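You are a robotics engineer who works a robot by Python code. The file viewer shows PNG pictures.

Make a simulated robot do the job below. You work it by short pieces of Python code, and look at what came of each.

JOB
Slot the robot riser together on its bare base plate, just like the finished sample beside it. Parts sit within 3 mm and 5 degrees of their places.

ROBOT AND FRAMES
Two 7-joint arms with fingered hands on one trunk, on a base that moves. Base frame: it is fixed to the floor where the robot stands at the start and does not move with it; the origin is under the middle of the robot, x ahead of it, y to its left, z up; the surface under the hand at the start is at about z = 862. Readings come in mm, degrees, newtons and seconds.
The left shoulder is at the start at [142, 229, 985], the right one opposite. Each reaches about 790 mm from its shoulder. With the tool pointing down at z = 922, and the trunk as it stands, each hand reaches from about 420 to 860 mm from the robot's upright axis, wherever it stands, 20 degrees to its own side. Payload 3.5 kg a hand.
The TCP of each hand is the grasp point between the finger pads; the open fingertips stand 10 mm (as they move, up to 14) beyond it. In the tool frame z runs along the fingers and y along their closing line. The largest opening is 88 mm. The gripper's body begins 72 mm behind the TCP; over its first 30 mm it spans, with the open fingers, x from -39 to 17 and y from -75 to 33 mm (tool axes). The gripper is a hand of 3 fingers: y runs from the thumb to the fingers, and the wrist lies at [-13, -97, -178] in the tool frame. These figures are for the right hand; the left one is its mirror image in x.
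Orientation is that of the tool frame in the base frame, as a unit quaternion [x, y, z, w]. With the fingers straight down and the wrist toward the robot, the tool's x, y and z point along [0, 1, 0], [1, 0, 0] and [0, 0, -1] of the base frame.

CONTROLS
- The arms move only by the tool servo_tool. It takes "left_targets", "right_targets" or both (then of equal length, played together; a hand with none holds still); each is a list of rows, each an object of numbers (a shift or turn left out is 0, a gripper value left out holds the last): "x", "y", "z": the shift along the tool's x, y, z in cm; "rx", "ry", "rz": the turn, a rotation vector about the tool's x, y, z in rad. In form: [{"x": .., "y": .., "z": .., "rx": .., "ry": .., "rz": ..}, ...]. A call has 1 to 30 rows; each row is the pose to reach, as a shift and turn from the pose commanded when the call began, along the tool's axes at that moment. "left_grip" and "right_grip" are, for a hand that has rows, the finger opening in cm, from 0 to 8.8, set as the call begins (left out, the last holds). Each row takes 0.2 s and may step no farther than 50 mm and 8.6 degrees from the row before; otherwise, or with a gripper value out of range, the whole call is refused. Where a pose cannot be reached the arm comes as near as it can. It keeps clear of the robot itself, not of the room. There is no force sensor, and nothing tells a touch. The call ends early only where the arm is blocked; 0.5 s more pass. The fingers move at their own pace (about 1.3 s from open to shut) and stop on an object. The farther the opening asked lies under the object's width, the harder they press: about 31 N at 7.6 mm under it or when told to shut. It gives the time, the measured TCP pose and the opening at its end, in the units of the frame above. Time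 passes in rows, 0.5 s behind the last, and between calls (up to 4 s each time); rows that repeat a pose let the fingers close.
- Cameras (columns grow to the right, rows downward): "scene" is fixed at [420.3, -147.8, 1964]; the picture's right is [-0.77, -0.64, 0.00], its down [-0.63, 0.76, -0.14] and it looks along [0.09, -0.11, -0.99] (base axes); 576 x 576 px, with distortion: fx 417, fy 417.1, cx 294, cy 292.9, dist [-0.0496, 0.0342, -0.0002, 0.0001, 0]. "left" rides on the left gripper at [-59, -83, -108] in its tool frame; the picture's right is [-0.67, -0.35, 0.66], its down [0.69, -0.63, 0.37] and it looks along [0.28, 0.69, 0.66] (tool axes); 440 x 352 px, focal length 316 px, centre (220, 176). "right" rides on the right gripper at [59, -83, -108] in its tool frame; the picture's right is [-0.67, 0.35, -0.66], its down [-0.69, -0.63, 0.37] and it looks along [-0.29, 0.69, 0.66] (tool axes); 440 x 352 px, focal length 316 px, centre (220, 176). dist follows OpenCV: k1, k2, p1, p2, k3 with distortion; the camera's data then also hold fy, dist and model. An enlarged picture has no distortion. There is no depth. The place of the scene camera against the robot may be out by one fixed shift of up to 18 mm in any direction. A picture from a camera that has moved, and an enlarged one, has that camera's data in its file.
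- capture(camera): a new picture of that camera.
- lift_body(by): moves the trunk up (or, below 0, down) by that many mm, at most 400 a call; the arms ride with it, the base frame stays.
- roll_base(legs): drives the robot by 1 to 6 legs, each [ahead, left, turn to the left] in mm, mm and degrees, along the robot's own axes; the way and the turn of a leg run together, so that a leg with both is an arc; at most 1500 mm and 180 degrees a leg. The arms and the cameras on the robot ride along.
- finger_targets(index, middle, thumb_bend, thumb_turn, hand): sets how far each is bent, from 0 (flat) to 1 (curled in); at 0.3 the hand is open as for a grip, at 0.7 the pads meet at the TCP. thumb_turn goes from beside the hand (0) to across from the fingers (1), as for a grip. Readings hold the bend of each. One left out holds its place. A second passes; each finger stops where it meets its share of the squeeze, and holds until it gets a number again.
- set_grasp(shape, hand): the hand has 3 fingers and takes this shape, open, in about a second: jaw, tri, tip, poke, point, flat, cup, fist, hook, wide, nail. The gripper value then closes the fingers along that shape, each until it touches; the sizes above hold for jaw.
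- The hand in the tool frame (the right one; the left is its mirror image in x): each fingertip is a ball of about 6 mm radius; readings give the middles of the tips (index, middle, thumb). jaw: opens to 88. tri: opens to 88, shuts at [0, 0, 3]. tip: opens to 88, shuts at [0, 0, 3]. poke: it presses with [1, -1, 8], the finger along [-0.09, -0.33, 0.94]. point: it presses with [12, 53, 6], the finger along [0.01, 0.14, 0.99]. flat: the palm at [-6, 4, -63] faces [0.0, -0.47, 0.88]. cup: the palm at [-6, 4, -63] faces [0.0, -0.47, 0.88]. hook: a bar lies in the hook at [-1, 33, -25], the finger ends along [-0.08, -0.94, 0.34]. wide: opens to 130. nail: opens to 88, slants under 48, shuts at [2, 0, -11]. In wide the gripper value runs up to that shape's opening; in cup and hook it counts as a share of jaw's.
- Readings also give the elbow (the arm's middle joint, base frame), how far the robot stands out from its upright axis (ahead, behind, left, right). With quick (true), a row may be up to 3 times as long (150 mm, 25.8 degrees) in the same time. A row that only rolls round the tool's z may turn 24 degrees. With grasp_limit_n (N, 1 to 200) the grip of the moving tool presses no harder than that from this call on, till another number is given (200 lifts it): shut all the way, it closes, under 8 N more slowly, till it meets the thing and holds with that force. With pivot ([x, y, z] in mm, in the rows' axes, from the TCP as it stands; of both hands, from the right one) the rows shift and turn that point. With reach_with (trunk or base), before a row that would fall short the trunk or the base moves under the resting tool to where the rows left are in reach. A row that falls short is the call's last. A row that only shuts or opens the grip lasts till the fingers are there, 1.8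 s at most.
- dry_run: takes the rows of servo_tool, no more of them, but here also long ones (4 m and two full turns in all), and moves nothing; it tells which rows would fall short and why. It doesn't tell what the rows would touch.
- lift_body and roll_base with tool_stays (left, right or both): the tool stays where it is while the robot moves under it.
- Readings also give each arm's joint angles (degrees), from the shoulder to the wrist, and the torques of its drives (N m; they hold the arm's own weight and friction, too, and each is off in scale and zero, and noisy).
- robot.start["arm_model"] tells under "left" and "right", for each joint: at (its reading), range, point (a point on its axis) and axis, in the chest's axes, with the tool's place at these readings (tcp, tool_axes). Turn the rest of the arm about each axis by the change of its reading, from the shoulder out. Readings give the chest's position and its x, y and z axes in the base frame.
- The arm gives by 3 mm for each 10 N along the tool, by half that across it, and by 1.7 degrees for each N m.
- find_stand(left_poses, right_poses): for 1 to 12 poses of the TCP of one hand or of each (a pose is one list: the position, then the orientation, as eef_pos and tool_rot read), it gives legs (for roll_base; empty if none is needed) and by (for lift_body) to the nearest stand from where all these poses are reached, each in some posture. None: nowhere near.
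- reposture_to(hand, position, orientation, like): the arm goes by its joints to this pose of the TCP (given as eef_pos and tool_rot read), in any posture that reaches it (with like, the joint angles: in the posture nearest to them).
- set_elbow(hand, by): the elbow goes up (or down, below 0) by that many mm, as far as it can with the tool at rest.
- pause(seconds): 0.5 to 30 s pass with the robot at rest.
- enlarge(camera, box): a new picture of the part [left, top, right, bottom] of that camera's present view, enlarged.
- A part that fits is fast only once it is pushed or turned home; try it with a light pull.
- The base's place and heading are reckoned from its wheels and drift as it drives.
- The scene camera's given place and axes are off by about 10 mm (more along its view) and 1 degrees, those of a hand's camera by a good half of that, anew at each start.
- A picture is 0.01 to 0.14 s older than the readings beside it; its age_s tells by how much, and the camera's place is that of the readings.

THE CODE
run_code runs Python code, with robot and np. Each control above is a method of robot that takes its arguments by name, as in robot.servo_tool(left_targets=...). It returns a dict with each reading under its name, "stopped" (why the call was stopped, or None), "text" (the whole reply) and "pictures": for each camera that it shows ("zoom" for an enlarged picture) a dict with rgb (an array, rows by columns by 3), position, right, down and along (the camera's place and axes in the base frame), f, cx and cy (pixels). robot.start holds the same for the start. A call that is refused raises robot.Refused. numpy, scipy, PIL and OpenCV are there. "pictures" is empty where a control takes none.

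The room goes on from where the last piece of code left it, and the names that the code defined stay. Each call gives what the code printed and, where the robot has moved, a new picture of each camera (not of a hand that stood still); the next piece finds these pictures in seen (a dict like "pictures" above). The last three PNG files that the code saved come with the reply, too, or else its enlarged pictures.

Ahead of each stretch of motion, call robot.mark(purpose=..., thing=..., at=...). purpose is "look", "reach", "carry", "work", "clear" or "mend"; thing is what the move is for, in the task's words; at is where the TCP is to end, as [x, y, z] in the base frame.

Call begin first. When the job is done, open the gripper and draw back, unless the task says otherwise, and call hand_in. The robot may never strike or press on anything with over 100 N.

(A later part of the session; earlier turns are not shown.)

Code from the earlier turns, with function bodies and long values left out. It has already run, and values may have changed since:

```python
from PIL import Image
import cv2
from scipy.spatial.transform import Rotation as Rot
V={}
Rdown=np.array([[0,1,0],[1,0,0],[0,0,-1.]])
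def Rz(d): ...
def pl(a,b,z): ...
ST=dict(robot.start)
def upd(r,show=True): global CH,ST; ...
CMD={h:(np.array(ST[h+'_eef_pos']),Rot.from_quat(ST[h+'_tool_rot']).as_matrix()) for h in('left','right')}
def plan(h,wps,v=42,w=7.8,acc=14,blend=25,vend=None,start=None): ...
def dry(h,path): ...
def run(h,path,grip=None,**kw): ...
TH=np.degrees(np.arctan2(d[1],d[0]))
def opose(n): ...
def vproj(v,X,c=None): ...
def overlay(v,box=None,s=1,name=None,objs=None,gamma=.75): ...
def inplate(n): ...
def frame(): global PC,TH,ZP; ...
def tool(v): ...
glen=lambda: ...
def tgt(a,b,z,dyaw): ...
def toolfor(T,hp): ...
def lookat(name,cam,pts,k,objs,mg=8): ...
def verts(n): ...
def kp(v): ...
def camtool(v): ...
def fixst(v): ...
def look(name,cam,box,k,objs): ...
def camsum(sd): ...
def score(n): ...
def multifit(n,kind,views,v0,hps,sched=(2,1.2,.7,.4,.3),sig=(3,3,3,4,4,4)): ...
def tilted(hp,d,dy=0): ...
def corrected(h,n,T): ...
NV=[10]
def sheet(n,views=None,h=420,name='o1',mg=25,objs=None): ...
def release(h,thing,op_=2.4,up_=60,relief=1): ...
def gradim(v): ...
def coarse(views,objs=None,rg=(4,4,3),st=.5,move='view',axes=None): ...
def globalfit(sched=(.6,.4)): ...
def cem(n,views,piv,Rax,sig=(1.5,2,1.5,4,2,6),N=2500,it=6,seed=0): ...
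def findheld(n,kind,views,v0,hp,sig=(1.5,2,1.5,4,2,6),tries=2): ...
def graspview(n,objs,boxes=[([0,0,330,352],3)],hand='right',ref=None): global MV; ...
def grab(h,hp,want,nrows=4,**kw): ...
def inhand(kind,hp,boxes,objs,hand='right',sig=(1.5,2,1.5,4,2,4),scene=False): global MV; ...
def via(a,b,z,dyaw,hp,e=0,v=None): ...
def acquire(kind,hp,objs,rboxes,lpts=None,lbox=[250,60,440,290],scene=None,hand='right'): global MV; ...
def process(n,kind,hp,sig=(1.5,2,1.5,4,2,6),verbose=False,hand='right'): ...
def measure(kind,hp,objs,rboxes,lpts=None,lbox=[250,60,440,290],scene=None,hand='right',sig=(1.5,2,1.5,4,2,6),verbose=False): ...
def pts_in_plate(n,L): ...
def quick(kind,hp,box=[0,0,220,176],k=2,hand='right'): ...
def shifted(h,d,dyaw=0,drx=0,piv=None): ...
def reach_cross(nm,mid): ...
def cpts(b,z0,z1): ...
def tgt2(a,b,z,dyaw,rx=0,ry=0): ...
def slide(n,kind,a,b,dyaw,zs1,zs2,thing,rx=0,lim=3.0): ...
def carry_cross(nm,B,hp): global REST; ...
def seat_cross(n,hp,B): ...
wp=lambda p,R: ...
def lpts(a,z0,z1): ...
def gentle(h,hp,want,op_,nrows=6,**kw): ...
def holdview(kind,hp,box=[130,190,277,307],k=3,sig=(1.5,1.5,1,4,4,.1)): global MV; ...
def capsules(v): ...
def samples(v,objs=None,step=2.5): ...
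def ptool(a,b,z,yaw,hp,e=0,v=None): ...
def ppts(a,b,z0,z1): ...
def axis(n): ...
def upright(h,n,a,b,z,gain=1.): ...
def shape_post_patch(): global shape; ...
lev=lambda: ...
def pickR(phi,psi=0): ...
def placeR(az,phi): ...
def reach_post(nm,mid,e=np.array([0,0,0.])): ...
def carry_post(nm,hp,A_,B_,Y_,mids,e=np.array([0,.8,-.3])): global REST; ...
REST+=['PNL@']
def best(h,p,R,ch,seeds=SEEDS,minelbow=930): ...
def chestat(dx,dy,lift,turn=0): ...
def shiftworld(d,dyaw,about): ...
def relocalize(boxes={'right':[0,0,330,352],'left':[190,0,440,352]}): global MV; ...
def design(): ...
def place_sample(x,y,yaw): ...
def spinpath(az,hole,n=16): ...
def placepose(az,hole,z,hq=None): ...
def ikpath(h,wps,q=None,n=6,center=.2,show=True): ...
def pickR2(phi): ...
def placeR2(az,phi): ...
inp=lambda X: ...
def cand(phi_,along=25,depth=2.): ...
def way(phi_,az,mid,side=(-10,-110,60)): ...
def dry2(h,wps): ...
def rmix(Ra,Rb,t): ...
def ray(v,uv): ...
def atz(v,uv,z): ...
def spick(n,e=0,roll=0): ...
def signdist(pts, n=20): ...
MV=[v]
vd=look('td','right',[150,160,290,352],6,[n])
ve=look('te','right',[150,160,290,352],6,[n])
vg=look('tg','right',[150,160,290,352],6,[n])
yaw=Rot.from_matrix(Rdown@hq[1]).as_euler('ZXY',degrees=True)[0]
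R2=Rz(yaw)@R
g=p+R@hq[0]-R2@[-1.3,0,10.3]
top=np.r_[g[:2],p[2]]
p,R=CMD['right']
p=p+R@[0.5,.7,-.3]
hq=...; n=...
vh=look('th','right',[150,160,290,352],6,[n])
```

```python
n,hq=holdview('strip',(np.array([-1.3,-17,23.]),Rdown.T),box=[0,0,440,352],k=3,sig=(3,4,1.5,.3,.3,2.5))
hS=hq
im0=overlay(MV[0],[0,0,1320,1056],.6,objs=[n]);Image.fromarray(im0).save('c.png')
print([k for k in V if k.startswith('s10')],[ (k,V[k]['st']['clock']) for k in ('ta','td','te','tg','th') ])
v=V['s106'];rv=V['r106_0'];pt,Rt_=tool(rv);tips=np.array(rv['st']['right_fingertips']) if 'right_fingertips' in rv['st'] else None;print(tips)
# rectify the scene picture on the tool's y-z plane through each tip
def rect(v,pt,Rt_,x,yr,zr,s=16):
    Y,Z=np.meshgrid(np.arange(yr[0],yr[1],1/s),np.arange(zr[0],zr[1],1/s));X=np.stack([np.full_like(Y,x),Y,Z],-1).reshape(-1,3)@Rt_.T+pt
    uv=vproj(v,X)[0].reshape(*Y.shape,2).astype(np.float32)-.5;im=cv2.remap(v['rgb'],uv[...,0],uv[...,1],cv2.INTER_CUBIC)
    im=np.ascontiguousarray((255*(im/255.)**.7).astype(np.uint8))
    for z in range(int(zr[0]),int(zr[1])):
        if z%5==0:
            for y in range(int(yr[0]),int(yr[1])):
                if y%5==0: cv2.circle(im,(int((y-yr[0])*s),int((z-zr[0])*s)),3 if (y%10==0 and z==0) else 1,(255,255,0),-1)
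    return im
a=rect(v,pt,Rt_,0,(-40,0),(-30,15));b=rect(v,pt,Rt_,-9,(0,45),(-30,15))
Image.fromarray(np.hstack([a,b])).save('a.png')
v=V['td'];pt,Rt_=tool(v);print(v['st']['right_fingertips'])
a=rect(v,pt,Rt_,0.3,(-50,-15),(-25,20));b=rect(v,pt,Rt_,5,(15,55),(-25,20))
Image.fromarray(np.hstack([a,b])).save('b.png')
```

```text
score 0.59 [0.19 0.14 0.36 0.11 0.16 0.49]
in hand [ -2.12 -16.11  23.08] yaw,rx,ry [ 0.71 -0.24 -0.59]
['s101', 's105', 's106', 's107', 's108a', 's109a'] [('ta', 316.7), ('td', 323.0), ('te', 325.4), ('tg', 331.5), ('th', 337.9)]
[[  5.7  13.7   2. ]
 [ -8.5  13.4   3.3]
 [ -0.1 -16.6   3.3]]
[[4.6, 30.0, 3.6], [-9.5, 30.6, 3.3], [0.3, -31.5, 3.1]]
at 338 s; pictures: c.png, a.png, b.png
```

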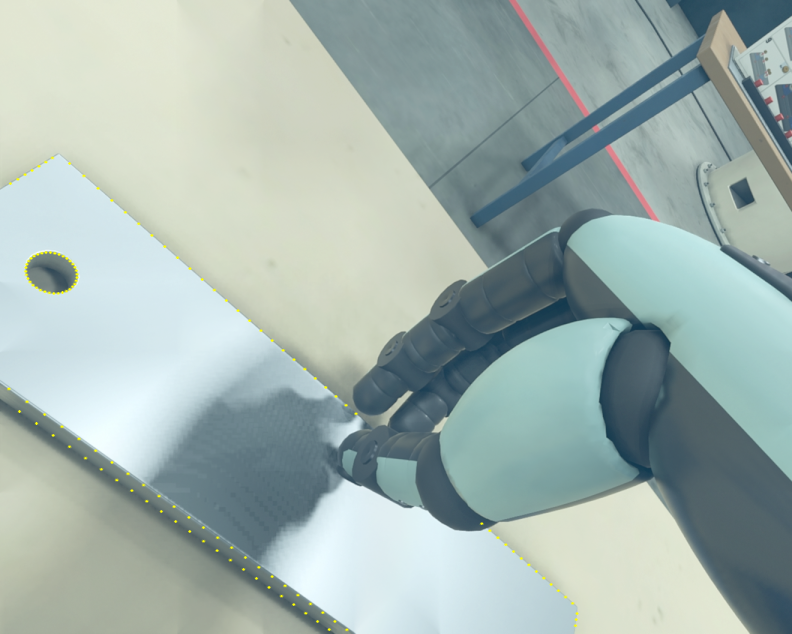

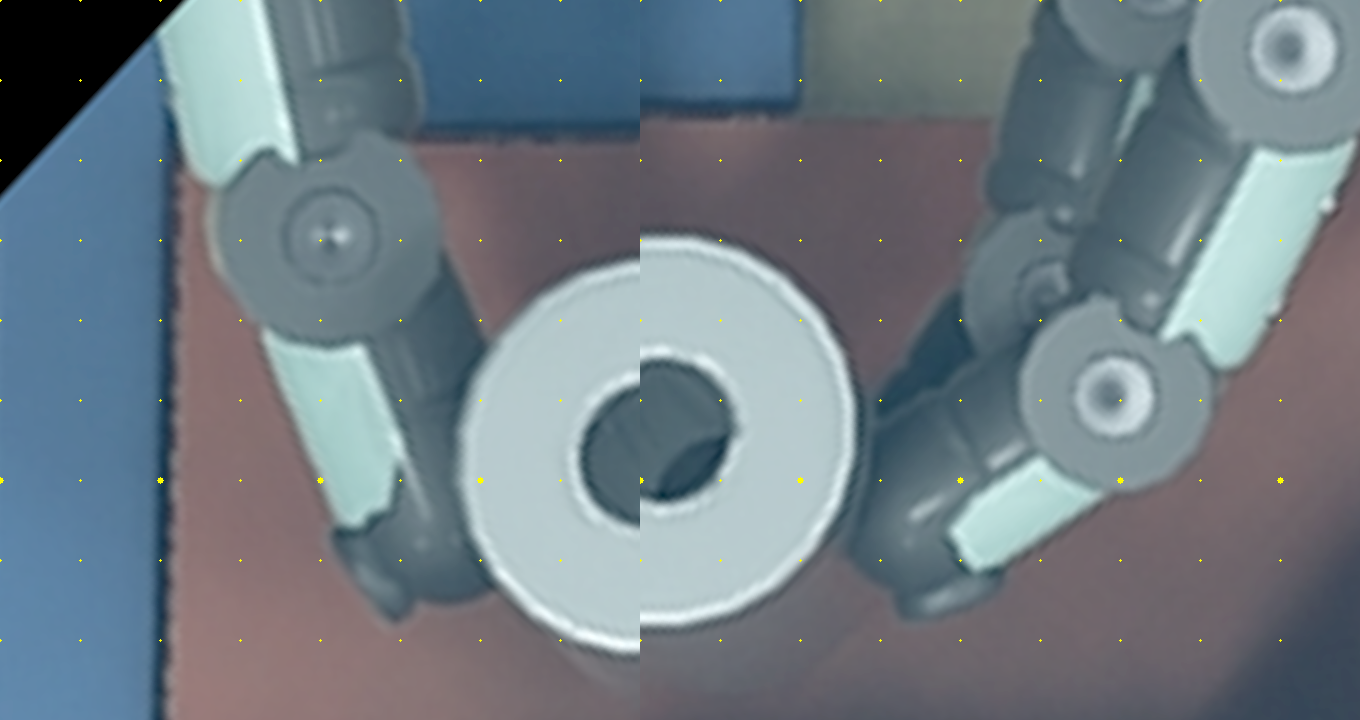

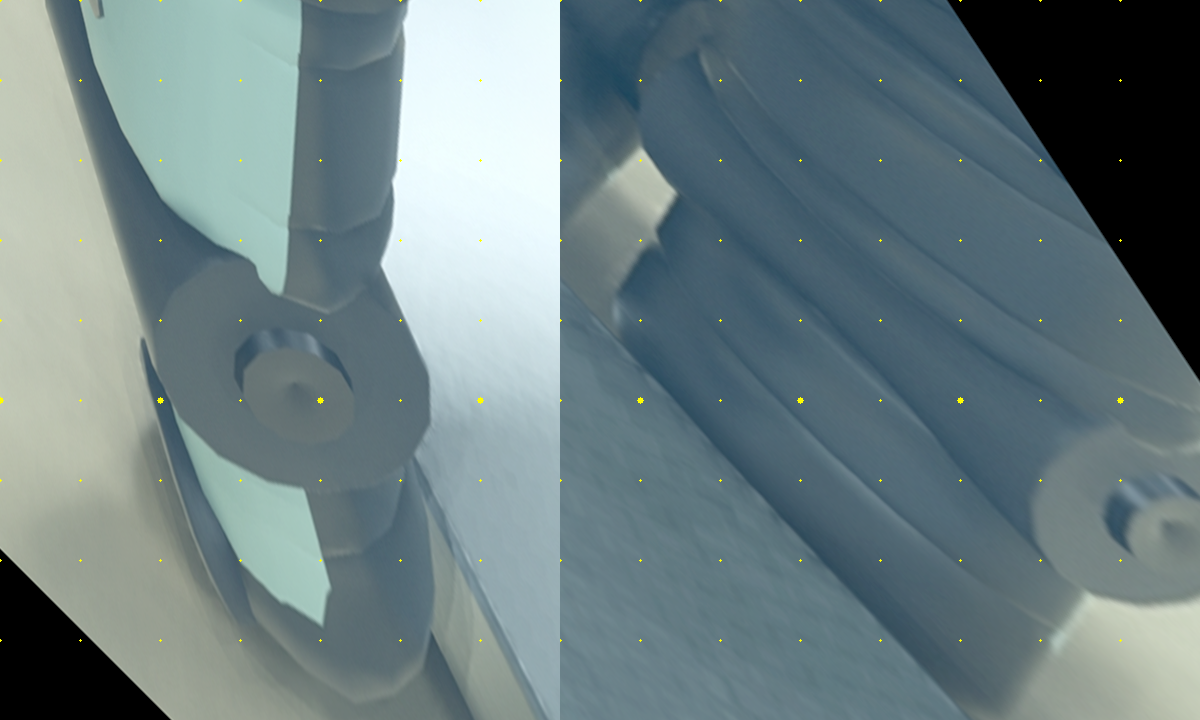

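```python
NV[0]+=1
vB=look(f's{NV[0]}a','scene',[185,245,281,341],6,REST)
im=np.ascontiguousarray(vB['rgb'].copy())
def boxpts(a0,a1,b0,b1,z): return np.array([pl(a,b,ZP+z) for a in(a0,a1) for b in(b0,b1)])
for s in(-1,1):
    for u in vproj(vB,boxpts(150,300,55*s-6,55*s+6,2))[0]: cv2.circle(im,(int(u[0]),int(u[1])),1,(255,0,0),-1)
Image.fromarray(im).resize((1000,1000),Image.LANCZOS).save('a.png')
k=[k for k,v in V.items() if v['cam']=='right' and v['st']['clock']==309.8];print(k)
v=V[k[0]];im=np.ascontiguousarray(v['rgb'].copy())
for z in(-10,2):
    for u in vproj(v,boxpts(150,300,-61,-49,z))[0]: cv2.circle(im,(int(u[0]),int(u[1])),1,(255,0,0),-1)
Image.fromarray(im[50:220,250:460]).resize((840,680),Image.LANCZOS).save('b.png')
```

```text
['r111']
at 338 s; pictures: a.png, b.png
```

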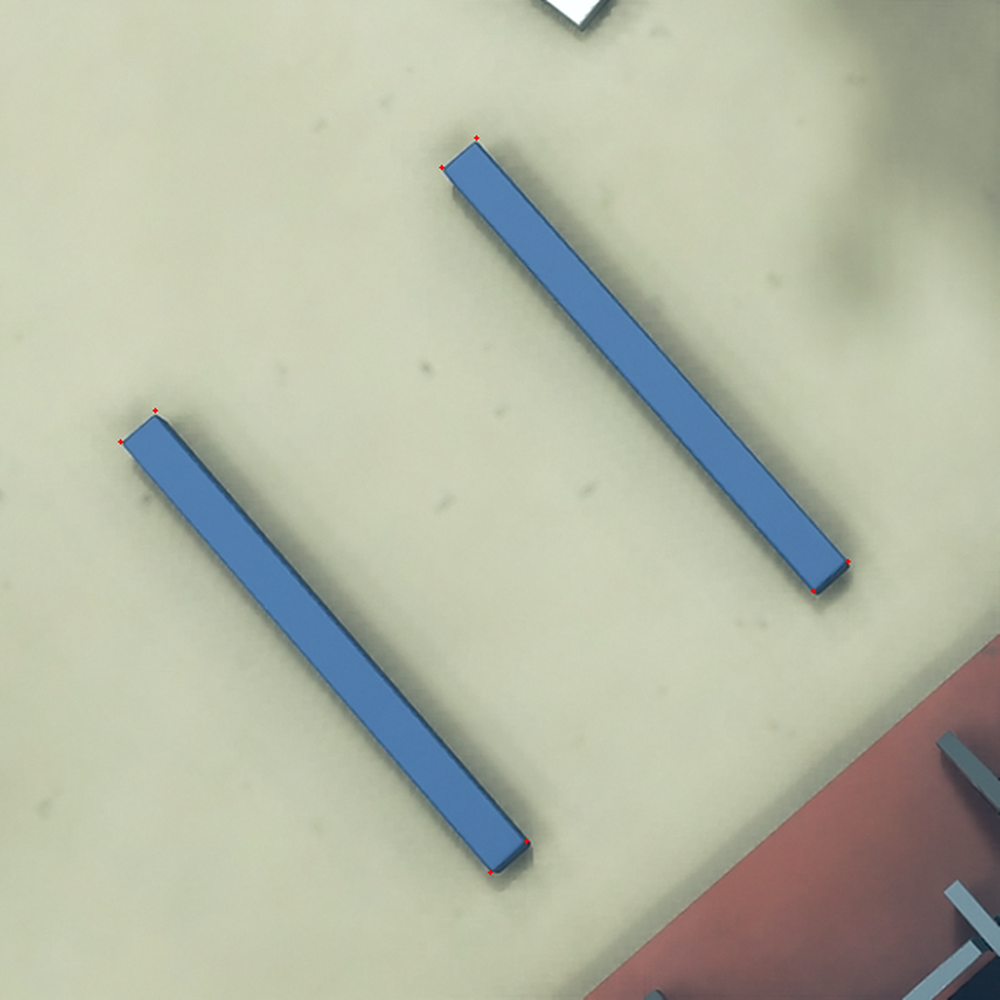

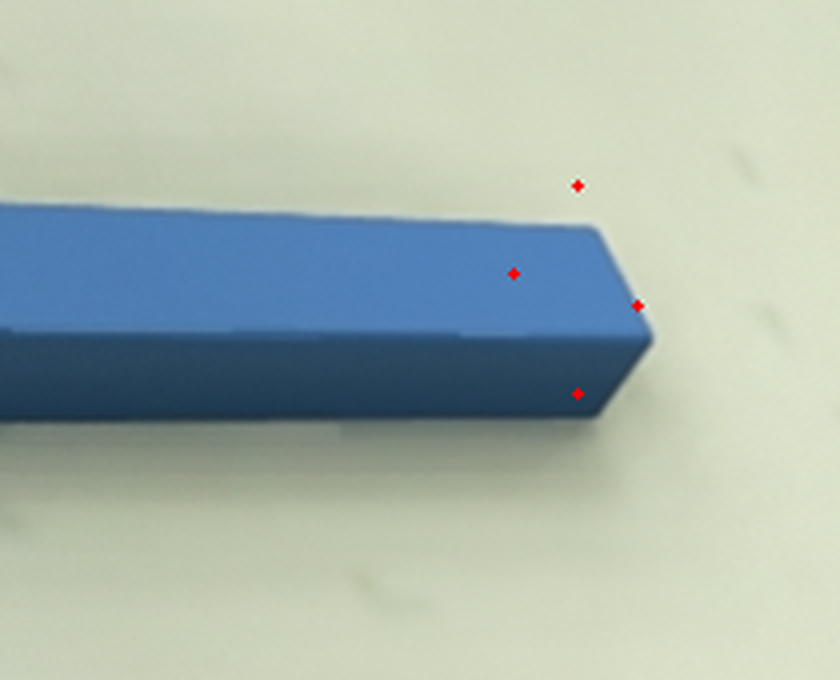

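```python
p,R=CMD['right'];hq=hS;yaw=Rot.from_matrix(Rdown@hq[1]).as_euler('ZXY',degrees=True)[0]
R2=Rz(yaw)@R@Rot.from_euler('x',-1.0,degrees=True).as_matrix()
g=p+R@hq[0]-R2@[-1.3,0,10.1]
robot.mark(purpose='mend',thing='right strip',at=g.tolist())
top=np.r_[g[:2],p[2]+2]
run('right',plan('right',[(top,R2,7)])+plan('right',[(g,R2,9)],start=(top,R2)),grip=5.8,grasp_limit_n=200)
n,hq=holdview('strip',(np.array([-1.3,0,10.7]),Rdown.T@Rot.from_euler('y',.6,degrees=True).as_matrix()),box=[0,0,440,352],k=3,sig=(1.5,1.5,1,.5,.3,1))
print(ST['right_fingertips'],ST['right_joint torques'])
vh=look('th','right',[150,160,290,352],6,[n])
Image.fromarray(np.hstack([vd['rgb'],vh['rgb']])).resize((1344,922)).save('a.png')
```

```text
right t 339.7 pos [ 733.1 -359.3  859.8] err [-2.51  1.43  2.14] [ 0.08 -0.05 -0.33] open 59.4 q [28.3, 44.2, 32.4, 56.3, 56.6, -76.7, 0.2]
score 0.53 [0.14 0.12 0.17 0.11 0.13 0.26]
in hand [-1.17  1.63 11.11] yaw,rx,ry [ 0.34 -0.18  0.8 ]
[[4.9, 34.7, 3.0], [-9.1, 35.3, 4.7], [-1.1, -34.7, 3.0]] [4.82, 7.72, 0.62, 1.95, 0.01, -0.28, -0.04]
at 340 s; pictures: scene, right, a.png
```

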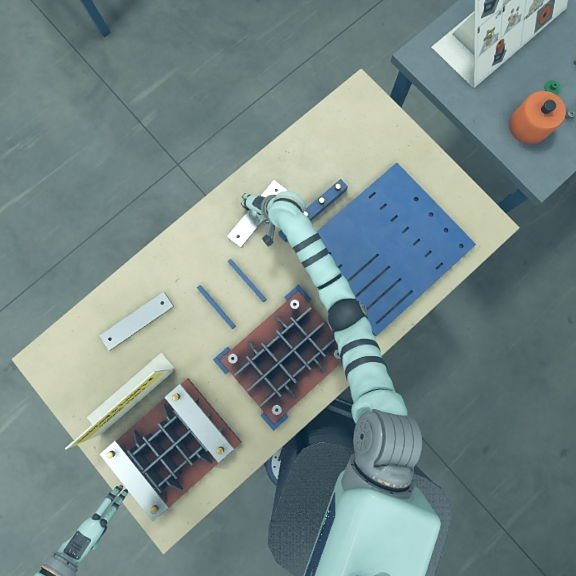

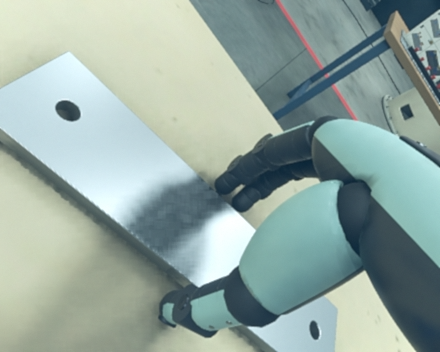

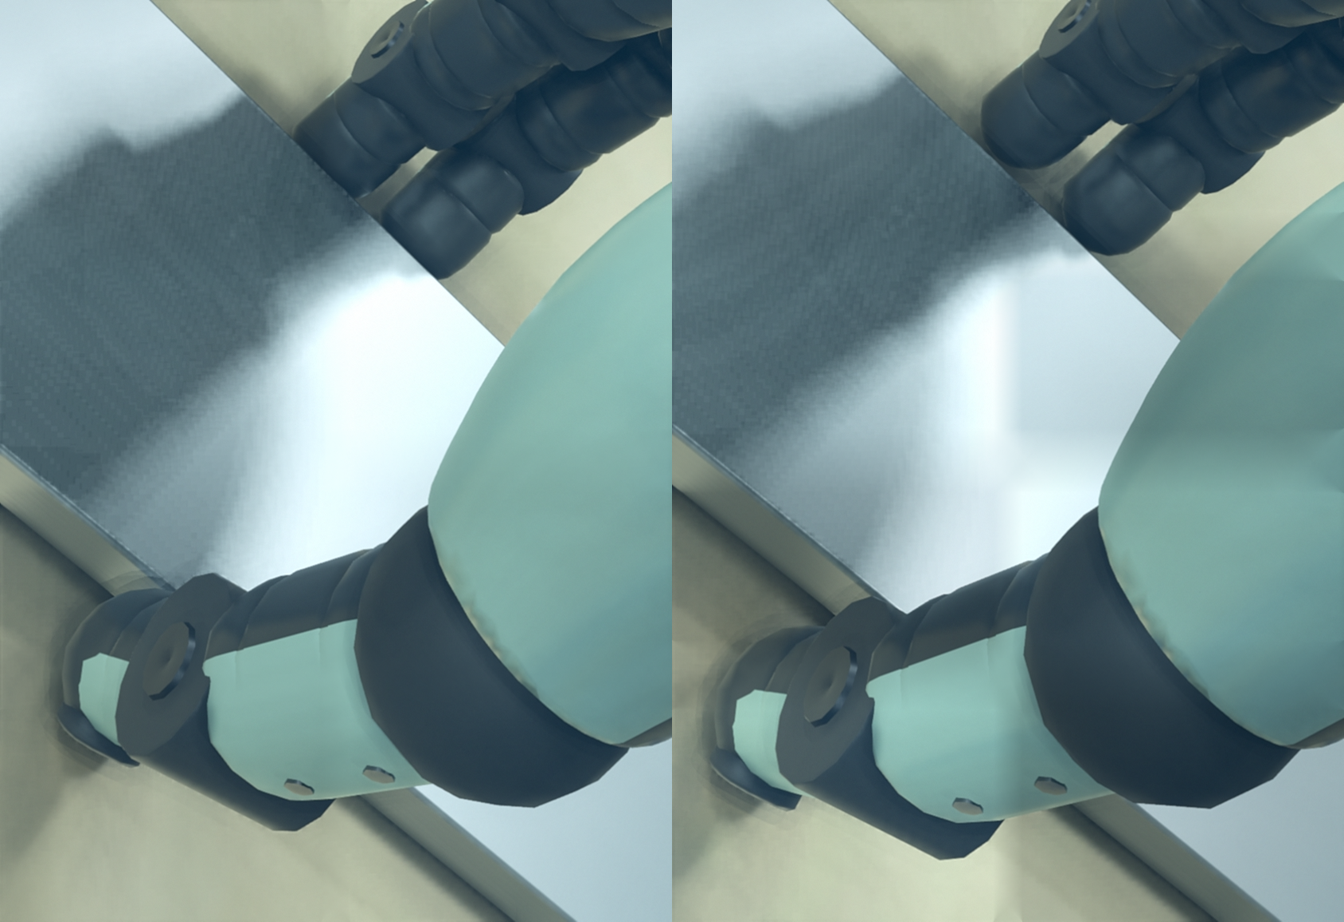

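```python
p,R=CMD['right'];R=R@Rot.from_euler('x',1.1,degrees=True).as_matrix();p=p+R@[0,1.0,-1.0]
run('right',[(p,R)]*6,grip=0)
print(ST['right_fingertips'],ST['right_bend'],ST['right_joint torques'])
n,hq=holdview('strip',(np.array([-1.3,.3,10.7]),Rdown.T),box=[0,0,440,352],k=3,sig=(1,1,1,.5,.5,1))
vh=look('th','right',[150,160,290,352],6,[n])
Image.fromarray(np.hstack([ve['rgb'],vh['rgb']])).resize((1344,922)).save('a.png')
```

```text
right t 341.3 pos [ 732.8 -360.7  861. ] err [-3.81  0.02  2.34] [-0.24 -0.18 -0.25] open 37.0 q [29.3, 44.6, 31.8, 54.9, 56.3, -77.3, 0.5]
[[6.6, 28.1, 3.1], [-8.9, 29.4, 2.9], [-0.1, -27.5, 3.0]] [0.5, 0.5, 0.55, 1.0] [5.86, 8.2, 0.89, 2.53, 0.09, -0.07, 0.01]
score 0.52 [0.14 0.12 0.17 0.1  0.13 0.28]
in hand [-1.08  0.21 10.67] yaw,rx,ry [ 0.36 -0.01 -0.29]
at 341 s; pictures: scene, right, a.png
```

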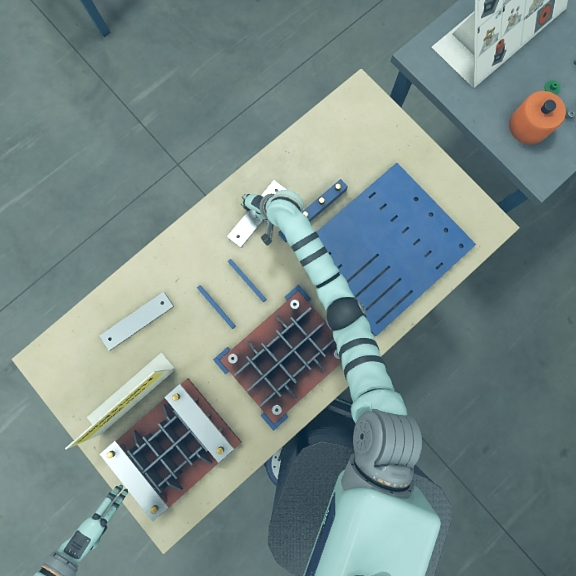

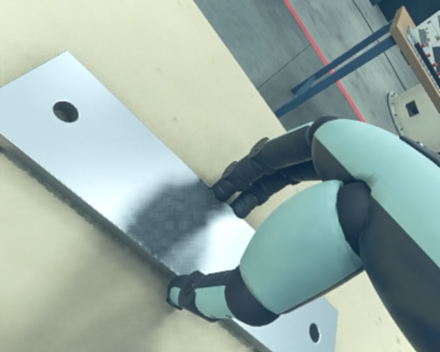

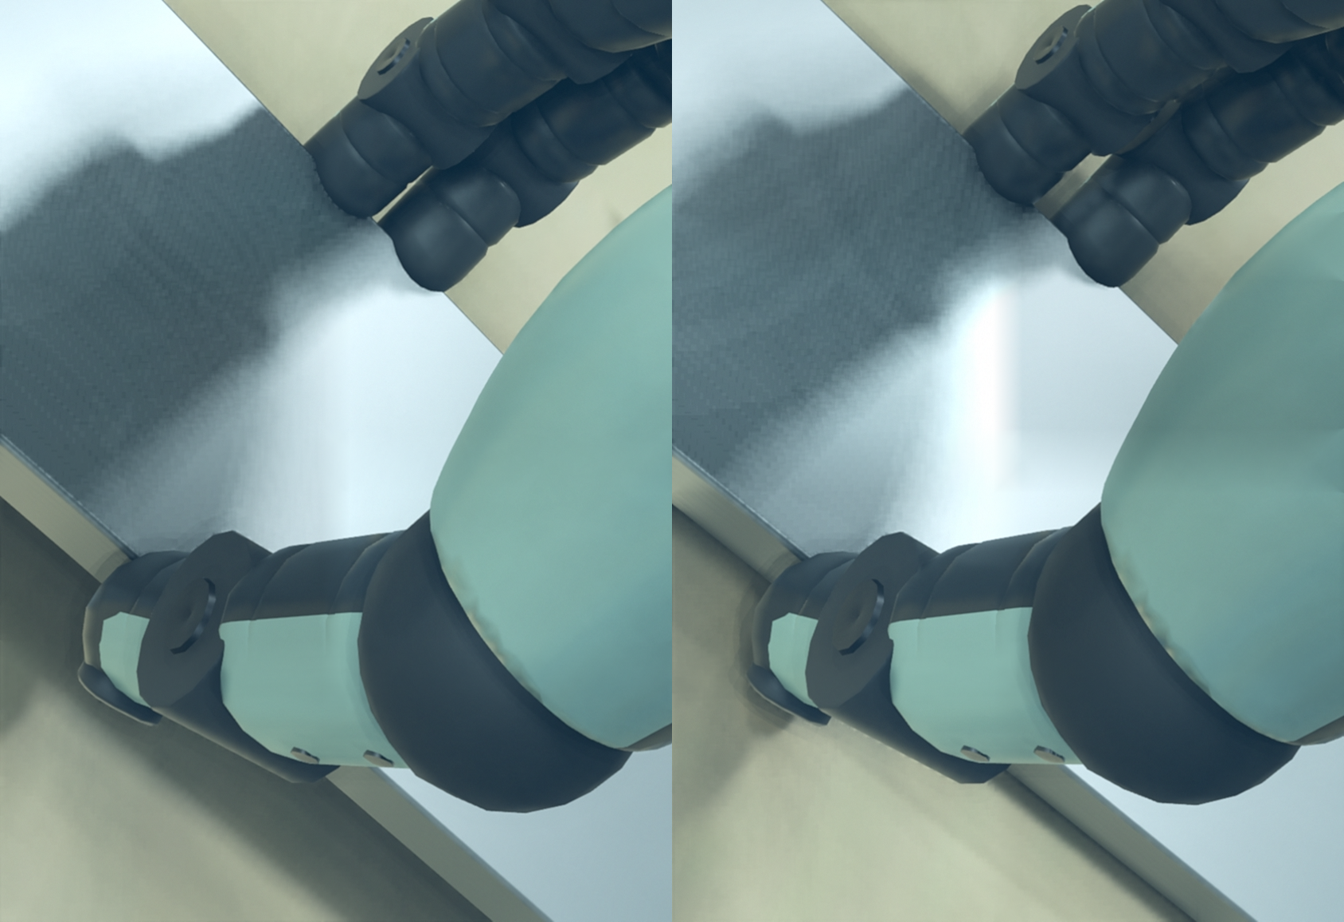

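```python
p,R=CMD['right'];ps,Rs=opose(n)
DR=Rz(TH-np.degrees(np.arctan2(Rs[1,0],Rs[0,0])))
def at_(a,b,dz): return np.r_[pl(a,b,0)[:2]+(DR@(p-ps))[:2],p[2]+dz]
robot.mark(purpose='carry',thing='right strip onto the rest bars',at=at_(264,0,14).tolist())
run('right',plan('right',[(p+[0,0,15],R,7)]))
print(ST['right_fingertips'],ST['right_bend'],ST['right_joint torques'])
if ST['right_opening']>33:
    n,hq=holdview('strip',hq,box=[0,0,440,352],k=3,sig=(1,1,1,1.5,1,1))
    a0=inp(ps)[0]
    path=plan('right',[(at_(a0-5,-150,25),R,30),(at_(318,-50,26),rmix(R,DR@R,.7),36),(at_(264,0,25),DR@R,30),(at_(264,0,15.5),DR@R,8)],v=36,acc=10,blend=25);print(len(path))
    if hq[0][2]<11.8 and dry('right',path):
        run('right',path);print(ST['right_fingertips'],ST['right_bend'],ST['right_joint torques'])
        n,hq=holdview('strip',hq,box=[0,0,440,352],k=3,sig=(1.5,1,1,1.5,1,2))
Image.fromarray(overlay(MV[0],[0,0,1320,1056],.8,objs=[n])).save('a.png')
```

```text
right t 342.3 pos [ 736.2 -360.5  874.7] err [-0.41  0.22  1.04] [-0.24 -0.02 -0.25] open 10.8 q [29.8, 45.5, 32.1, 56.4, 57.1, -80.3, 2.4]
[[6.0, 8.9, 1.7], [-8.7, 9.6, 0.1], [0.8, -0.6, -1.3]] [0.69, 0.68, 0.68, 1.0] [5.98, 9.03, 1.44, 3.26, 0.25, 0.34, 0.05]
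at 342 s; pictures: scene, right, a.png
```

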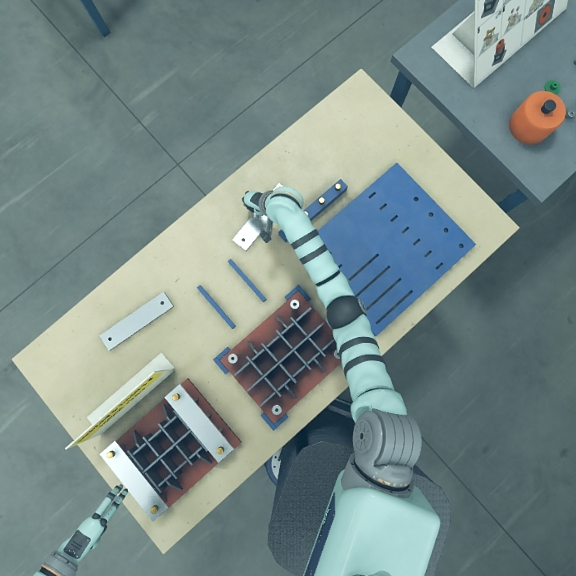

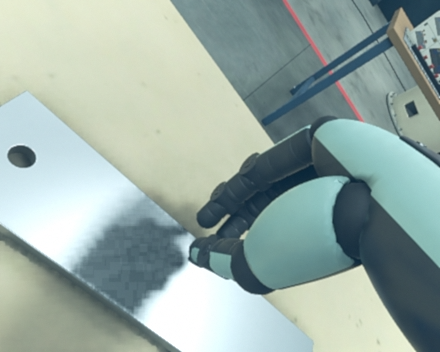

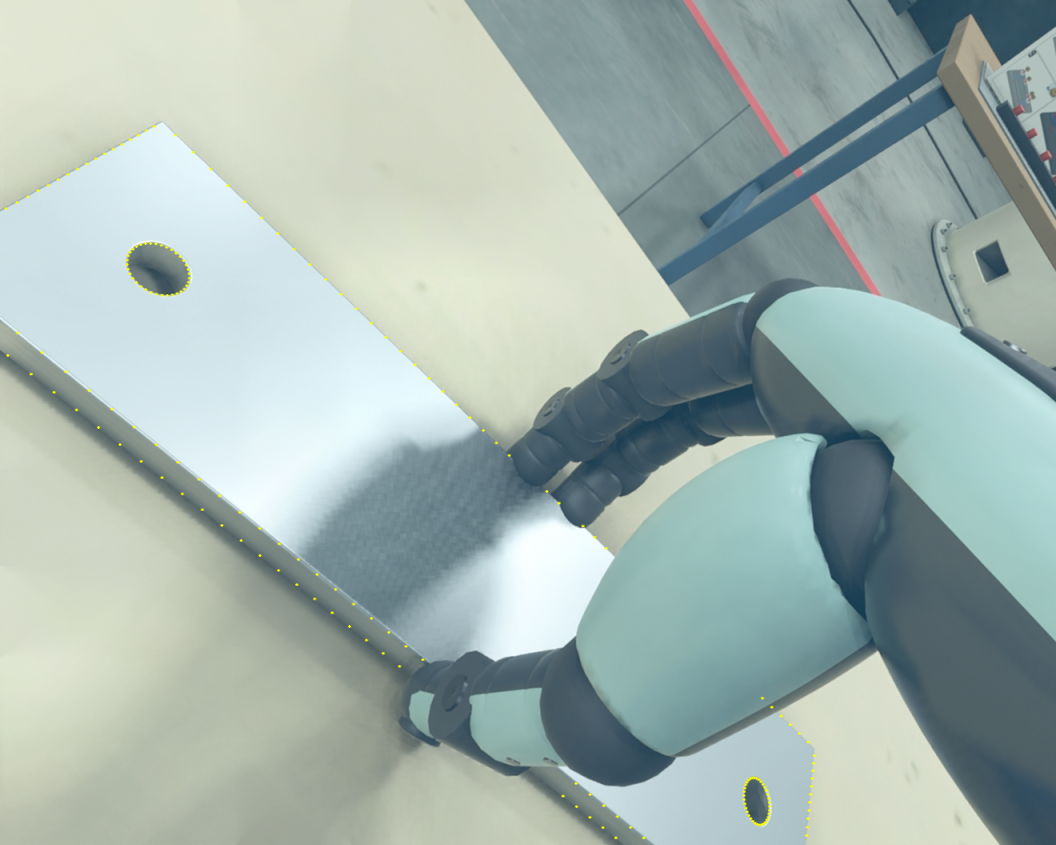

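```python
n,hq=holdview('strip',(np.array([-1.3,-19,25.]),Rdown.T),box=[0,0,440,352],k=3,sig=(3,4,1.5,.3,.3,2.5))
print(inplate(n));assert score(n)>.45
p,R=CMD['right'];yaw=Rot.from_matrix(Rdown@hq[1]).as_euler('ZXY',degrees=True)[0]
R2=Rz(yaw)@R
g=p+R@hq[0]-R2@[-1.3,-.8,10.6]
robot.mark(purpose='mend',thing='right strip',at=g.tolist())
top=np.r_[g[:2],p[2]+1]
run('right',plan('right',[(top,R2,7)])+plan('right',[(g,R2,9)],start=(top,R2)),grip=5.8,grasp_limit_n=200)
n,hq=holdview('strip',(np.array([-1.3,0,10.9]),Rdown.T),box=[0,0,440,352],k=3,sig=(1.5,1.5,1,.5,.3,1))
print(ST['right_fingertips'],ST['right_joint torques'])
Image.fromarray(overlay(MV[0],[0,0,1320,1056],.7,objs=[n])).save('a.png')
```

```text
score 0.61 [0.19 0.14 0.38 0.11 0.17 0.45]
in hand [ -1.88 -19.17  25.45] yaw,rx,ry [0.45 0.16 1.44]
[ 333.4  -204.66   -7.62   10.41   -0.09    1.67]
right t 343.9 pos [ 716.2 -359.8  859.9] err [-2.01  1.65  1.06] [-0.08 -0.02 -0.21] open 57.6 q [25.5, 42.7, 34.7, 61.7, 57.3, -81.4, 2.1]
score 0.54 [0.13 0.12 0.17 0.1  0.13 0.27]
in hand [-2.23  0.93 10.85] yaw,rx,ry [-0.1  -0.04 -0.38]
[[5.3, 35.3, 3.4], [-9.9, 34.5, 3.0], [-0.2, -35.7, 2.4]] [5.88, 9.22, 1.29, 2.76, 0.17, 0.27, 0.01]
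at 344 s; pictures: scene, right, a.png
```

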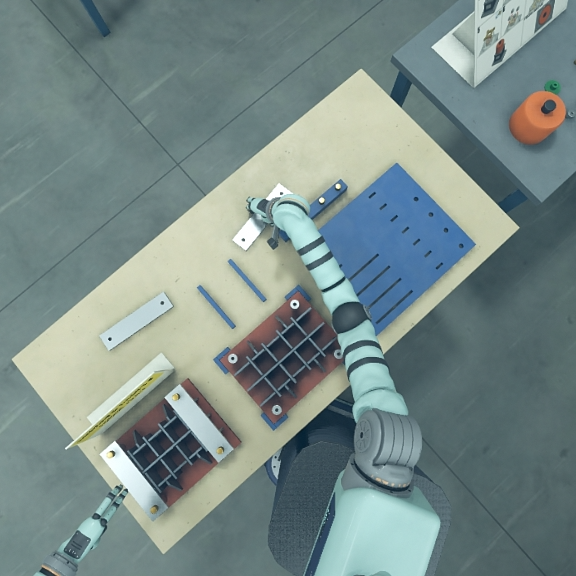

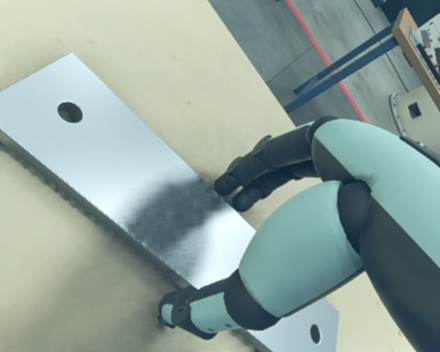

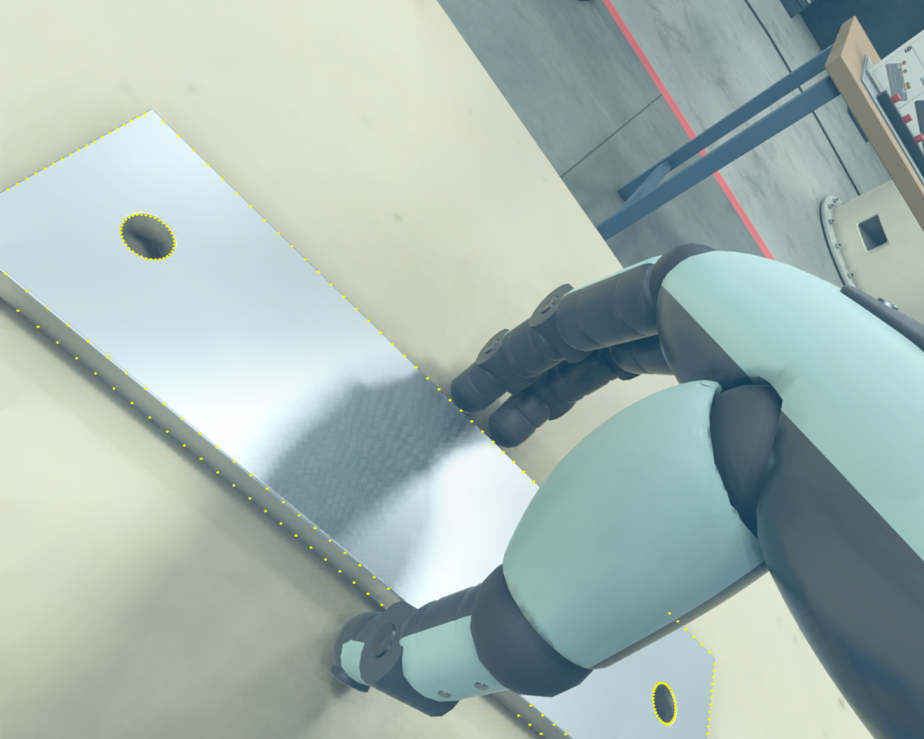

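```python
p,R=CMD['right'];p=p+R@[-.6,.4,.5]
run('right',[(p,R)]*5,grip=0)
print(ST['right_fingertips'],ST['right_bend'],ST['right_joint torques'])
n,hq=holdview('strip',(np.array([-1.8,.3,10.7]),Rdown.T),box=[0,0,440,352],k=3,sig=(1,1,1,.5,.5,1))
vi=look('ti','right',[150,160,290,352],6,[n]);pS=p.copy()
if ST['right_opening']<39:
    run('right',[(p-[0,0,z],R) for z in(3,6.5,10,10)])
    print(ST['right_fingertips'],ST['right_bend'],ST['right_joint torques'])
    n,hq=holdview('strip',hq,box=[0,0,440,352],k=3,sig=(1,1,1,.7,.7,1))
vh=look('th','right',[150,160,290,352],6,[n])
Image.fromarray(np.hstack([vi['rgb'],vh['rgb']])).resize((1344,922)).save('a.png')
```

```text
right t 345.9 pos [ 715.9 -360.8  860.4] err [-2.72  1.25  2.06] [-0.24 -0.02 -0.29] open 37.0 q [25.6, 42.8, 34.7, 61.3, 57.3, -81.2, 1.9]
[[4.5, 28.6, 3.2], [-8.1, 29.1, 3.1], [0.3, -26.5, 2.7]] [0.49, 0.49, 0.55, 1.0] [5.39, 8.33, 1.16, 2.82, 0.15, 0.3, 0.02]
score 0.53 [0.13 0.12 0.17 0.1  0.13 0.27]
in hand [-1.33  0.89 10.71] yaw,rx,ry [-0.09 -0.01 -0.5 ]
right t 346.8 pos [ 716.  -360.3  860.1] err [-2.62  1.75 11.76] [-0.24 -0.18 -0.29] open 37.2 q [26.0, 42.9, 34.5, 60.2, 56.9, -80.1, 1.2]
[[4.5, 28.6, 3.2], [-8.1, 29.1, 3.1], [0.3, -26.5, 2.7]] [0.5, 0.49, 0.55, 1.0] [2.49, 2.88, -0.93, -0.3, 0.03, -1.2, 0.0]
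score 0.54 [0.13 0.12 0.17 0.1  0.13 0.27]
in hand [-1.74  0.78 10.43] yaw,rx,ry [ 0.02  0.11 -0.25]
at 347 s; pictures: scene, right, a.png
```

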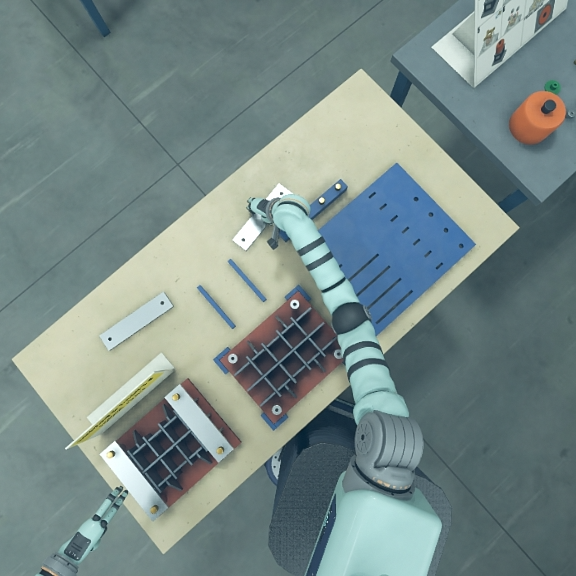

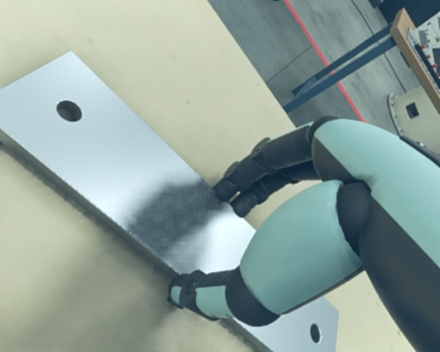

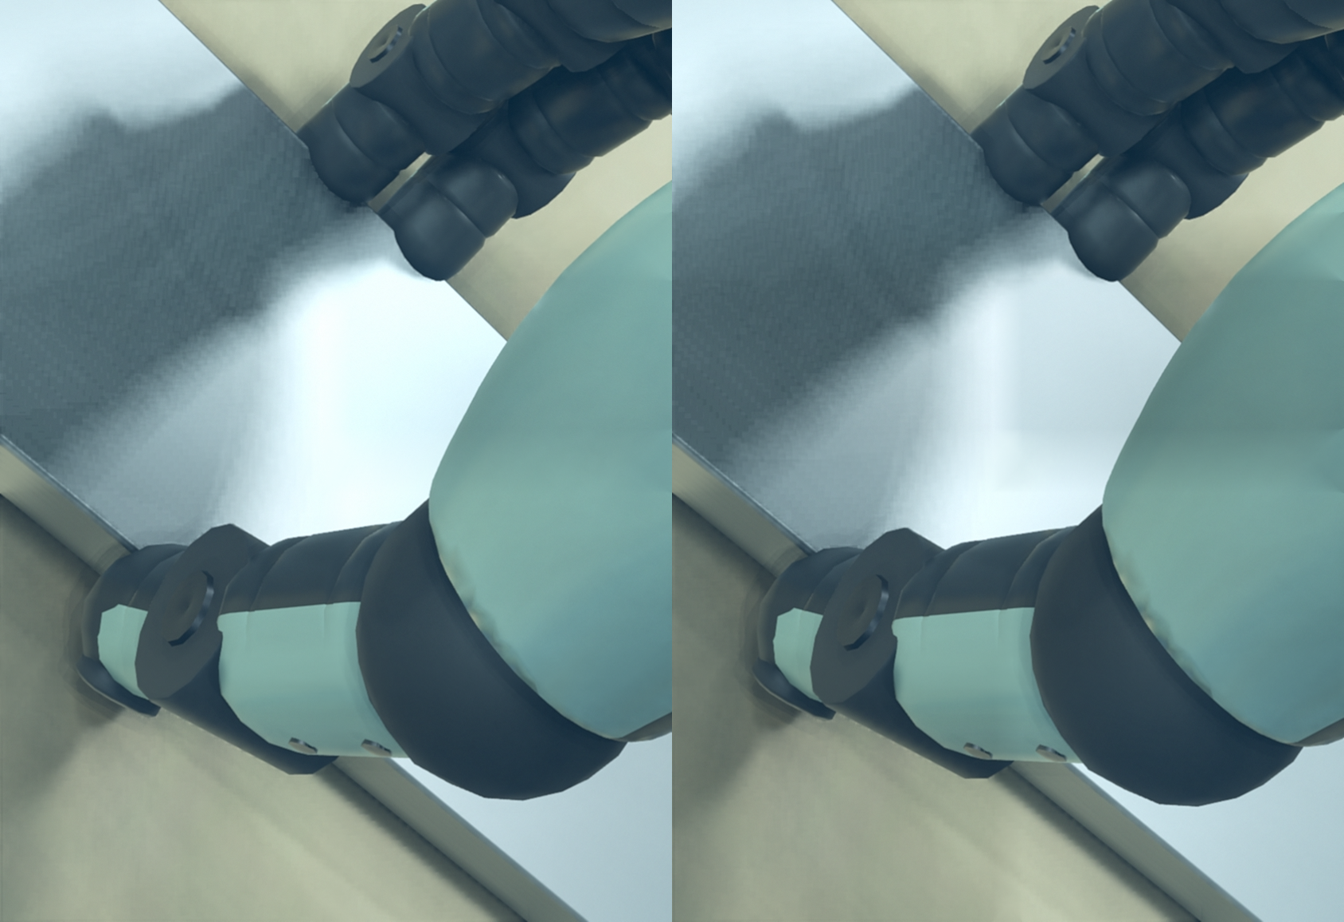

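```python
p,R=CMD['right']
run('right',[(pS-[0,0,z],R) for z in(14,18,22,22)])
print(ST['right_fingertips'],ST['right_bend'],ST['right_joint torques'])
n,hq=holdview('strip',hq,box=[0,0,440,352],k=3,sig=(1,1,1,.7,.7,1))
vh=look('th','right',[150,160,290,352],6,[n])
Image.fromarray(np.hstack([vi['rgb'],vh['rgb']])).resize((1344,922)).save('a.png')
```

```text
right t 347.9 pos [ 716.9 -360.   860. ] err [-1.72  2.05 23.66] [-0.08 -0.34 -0.46] open 37.4 q [26.8, 43.2, 34.2, 58.0, 56.8, -78.8, 0.1]
[[5.4, 27.5, 2.6], [-8.1, 29.1, 3.1], [-0.8, -28.4, 2.0]] [0.5, 0.5, 0.55, 1.0] [-3.33, -4.41, -3.01, -4.93, -1.01, -3.47, -0.24]
score 0.53 [0.13 0.12 0.17 0.1  0.13 0.27]
in hand [-2.21  0.23 10.13] yaw,rx,ry [0.18 0.01 0.01]
at 348 s; pictures: scene, a.png
```

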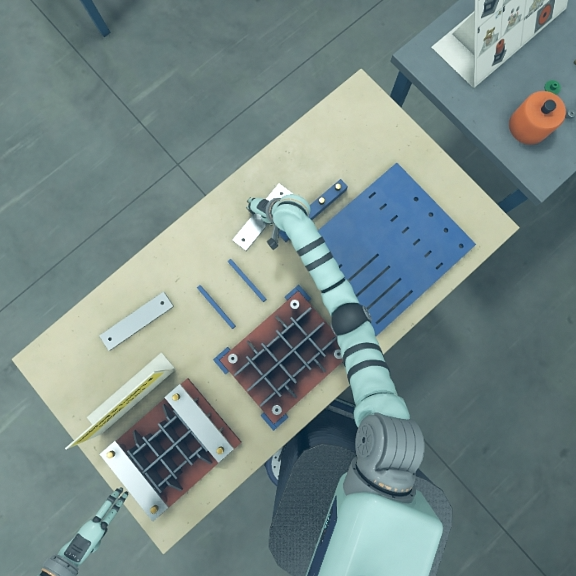

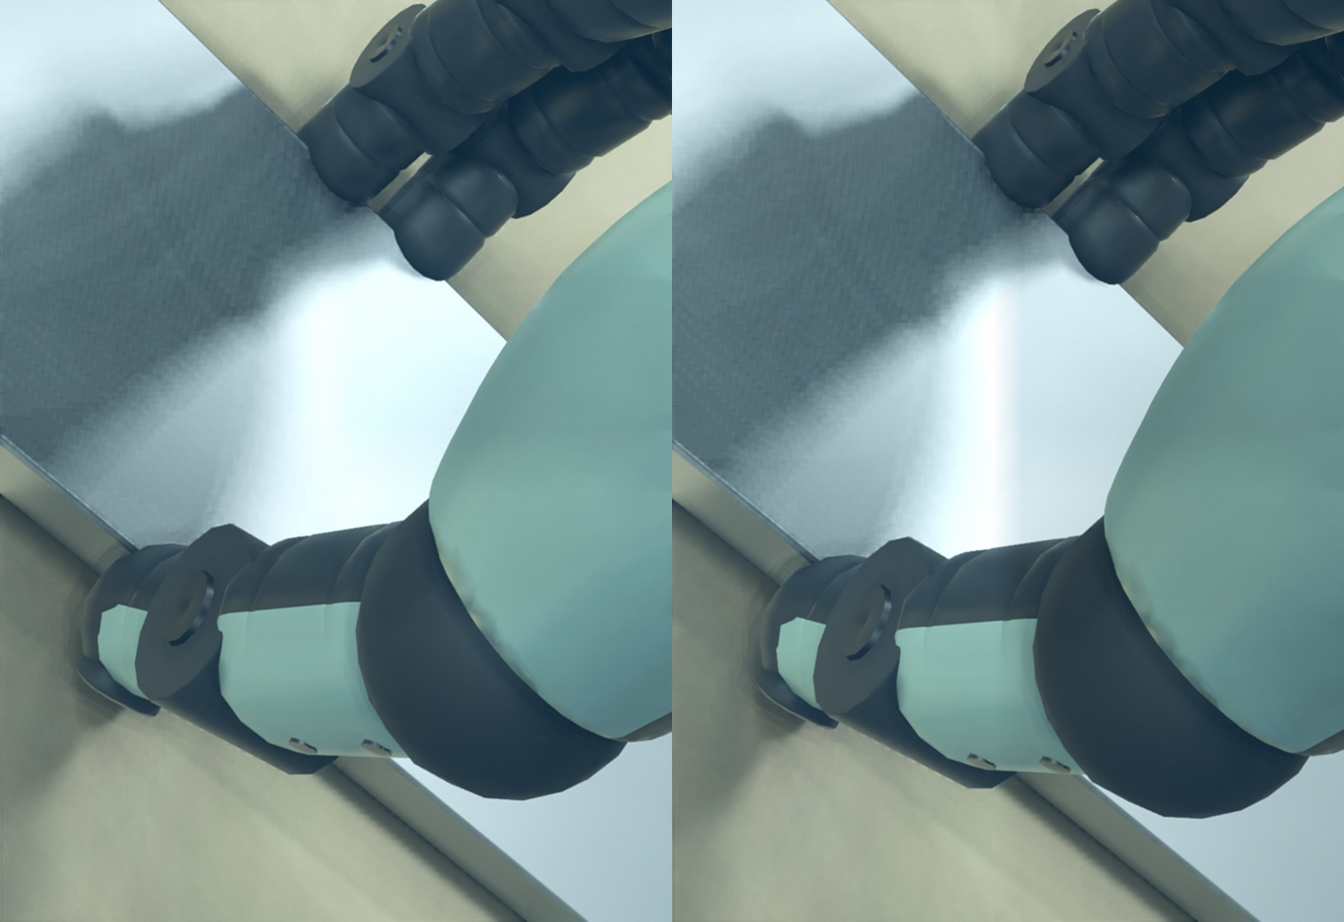

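```python
p,R=CMD['right'];p=pS+[0,0,.5]
ps,Rs=opose(n);pt,Rt_=tool(MV[0]);off=pt-ps
DR=Rz(TH-np.degrees(np.arctan2(Rs[1,0],Rs[0,0])))
tg=np.r_[pl(345,0,0)[:2]+(DR@off)[:2],p[2]]
robot.mark(purpose='carry',thing='right strip toward the rest bars',at=tg.tolist())
run('right',[(pS-[0,0,z],R) for z in(15,8,2,-.5)])
print(ST['right_fingertips'],ST['right_bend'],ST['right_joint torques'],ST['chest position'])
n,hq=holdview('strip',hq,box=[0,0,440,352],k=3,sig=(1,1,1,.7,.7,1))
vh=look('th','right',[150,160,290,352],6,[n])
Image.fromarray(np.hstack([vi['rgb'],vh['rgb']])).resize((1344,922)).save('a.png')
```

```text
right t 349.0 pos [ 717.  -360.8  860.5] err [-1.62  1.25  1.66] [ 0.    0.06 -0.13] open 37.1 q [25.6, 43.1, 34.6, 61.1, 57.9, -81.3, 1.8]
[[5.4, 27.5, 2.6], [-8.1, 29.1, 3.1], [0.6, -27.8, 1.9]] [0.5, 0.5, 0.55, 1.0] [6.75, 11.06, 2.2, 4.11, 0.32, 0.9, 0.03] [60.7, 102.9, 1189.7]
score 0.54 [0.13 0.12 0.17 0.1  0.13 0.27]
in hand [-1.38  0.25 10.75] yaw,rx,ry [-0.17 -0.3  -0.53]
at 349 s; pictures: scene, left, a.png
```

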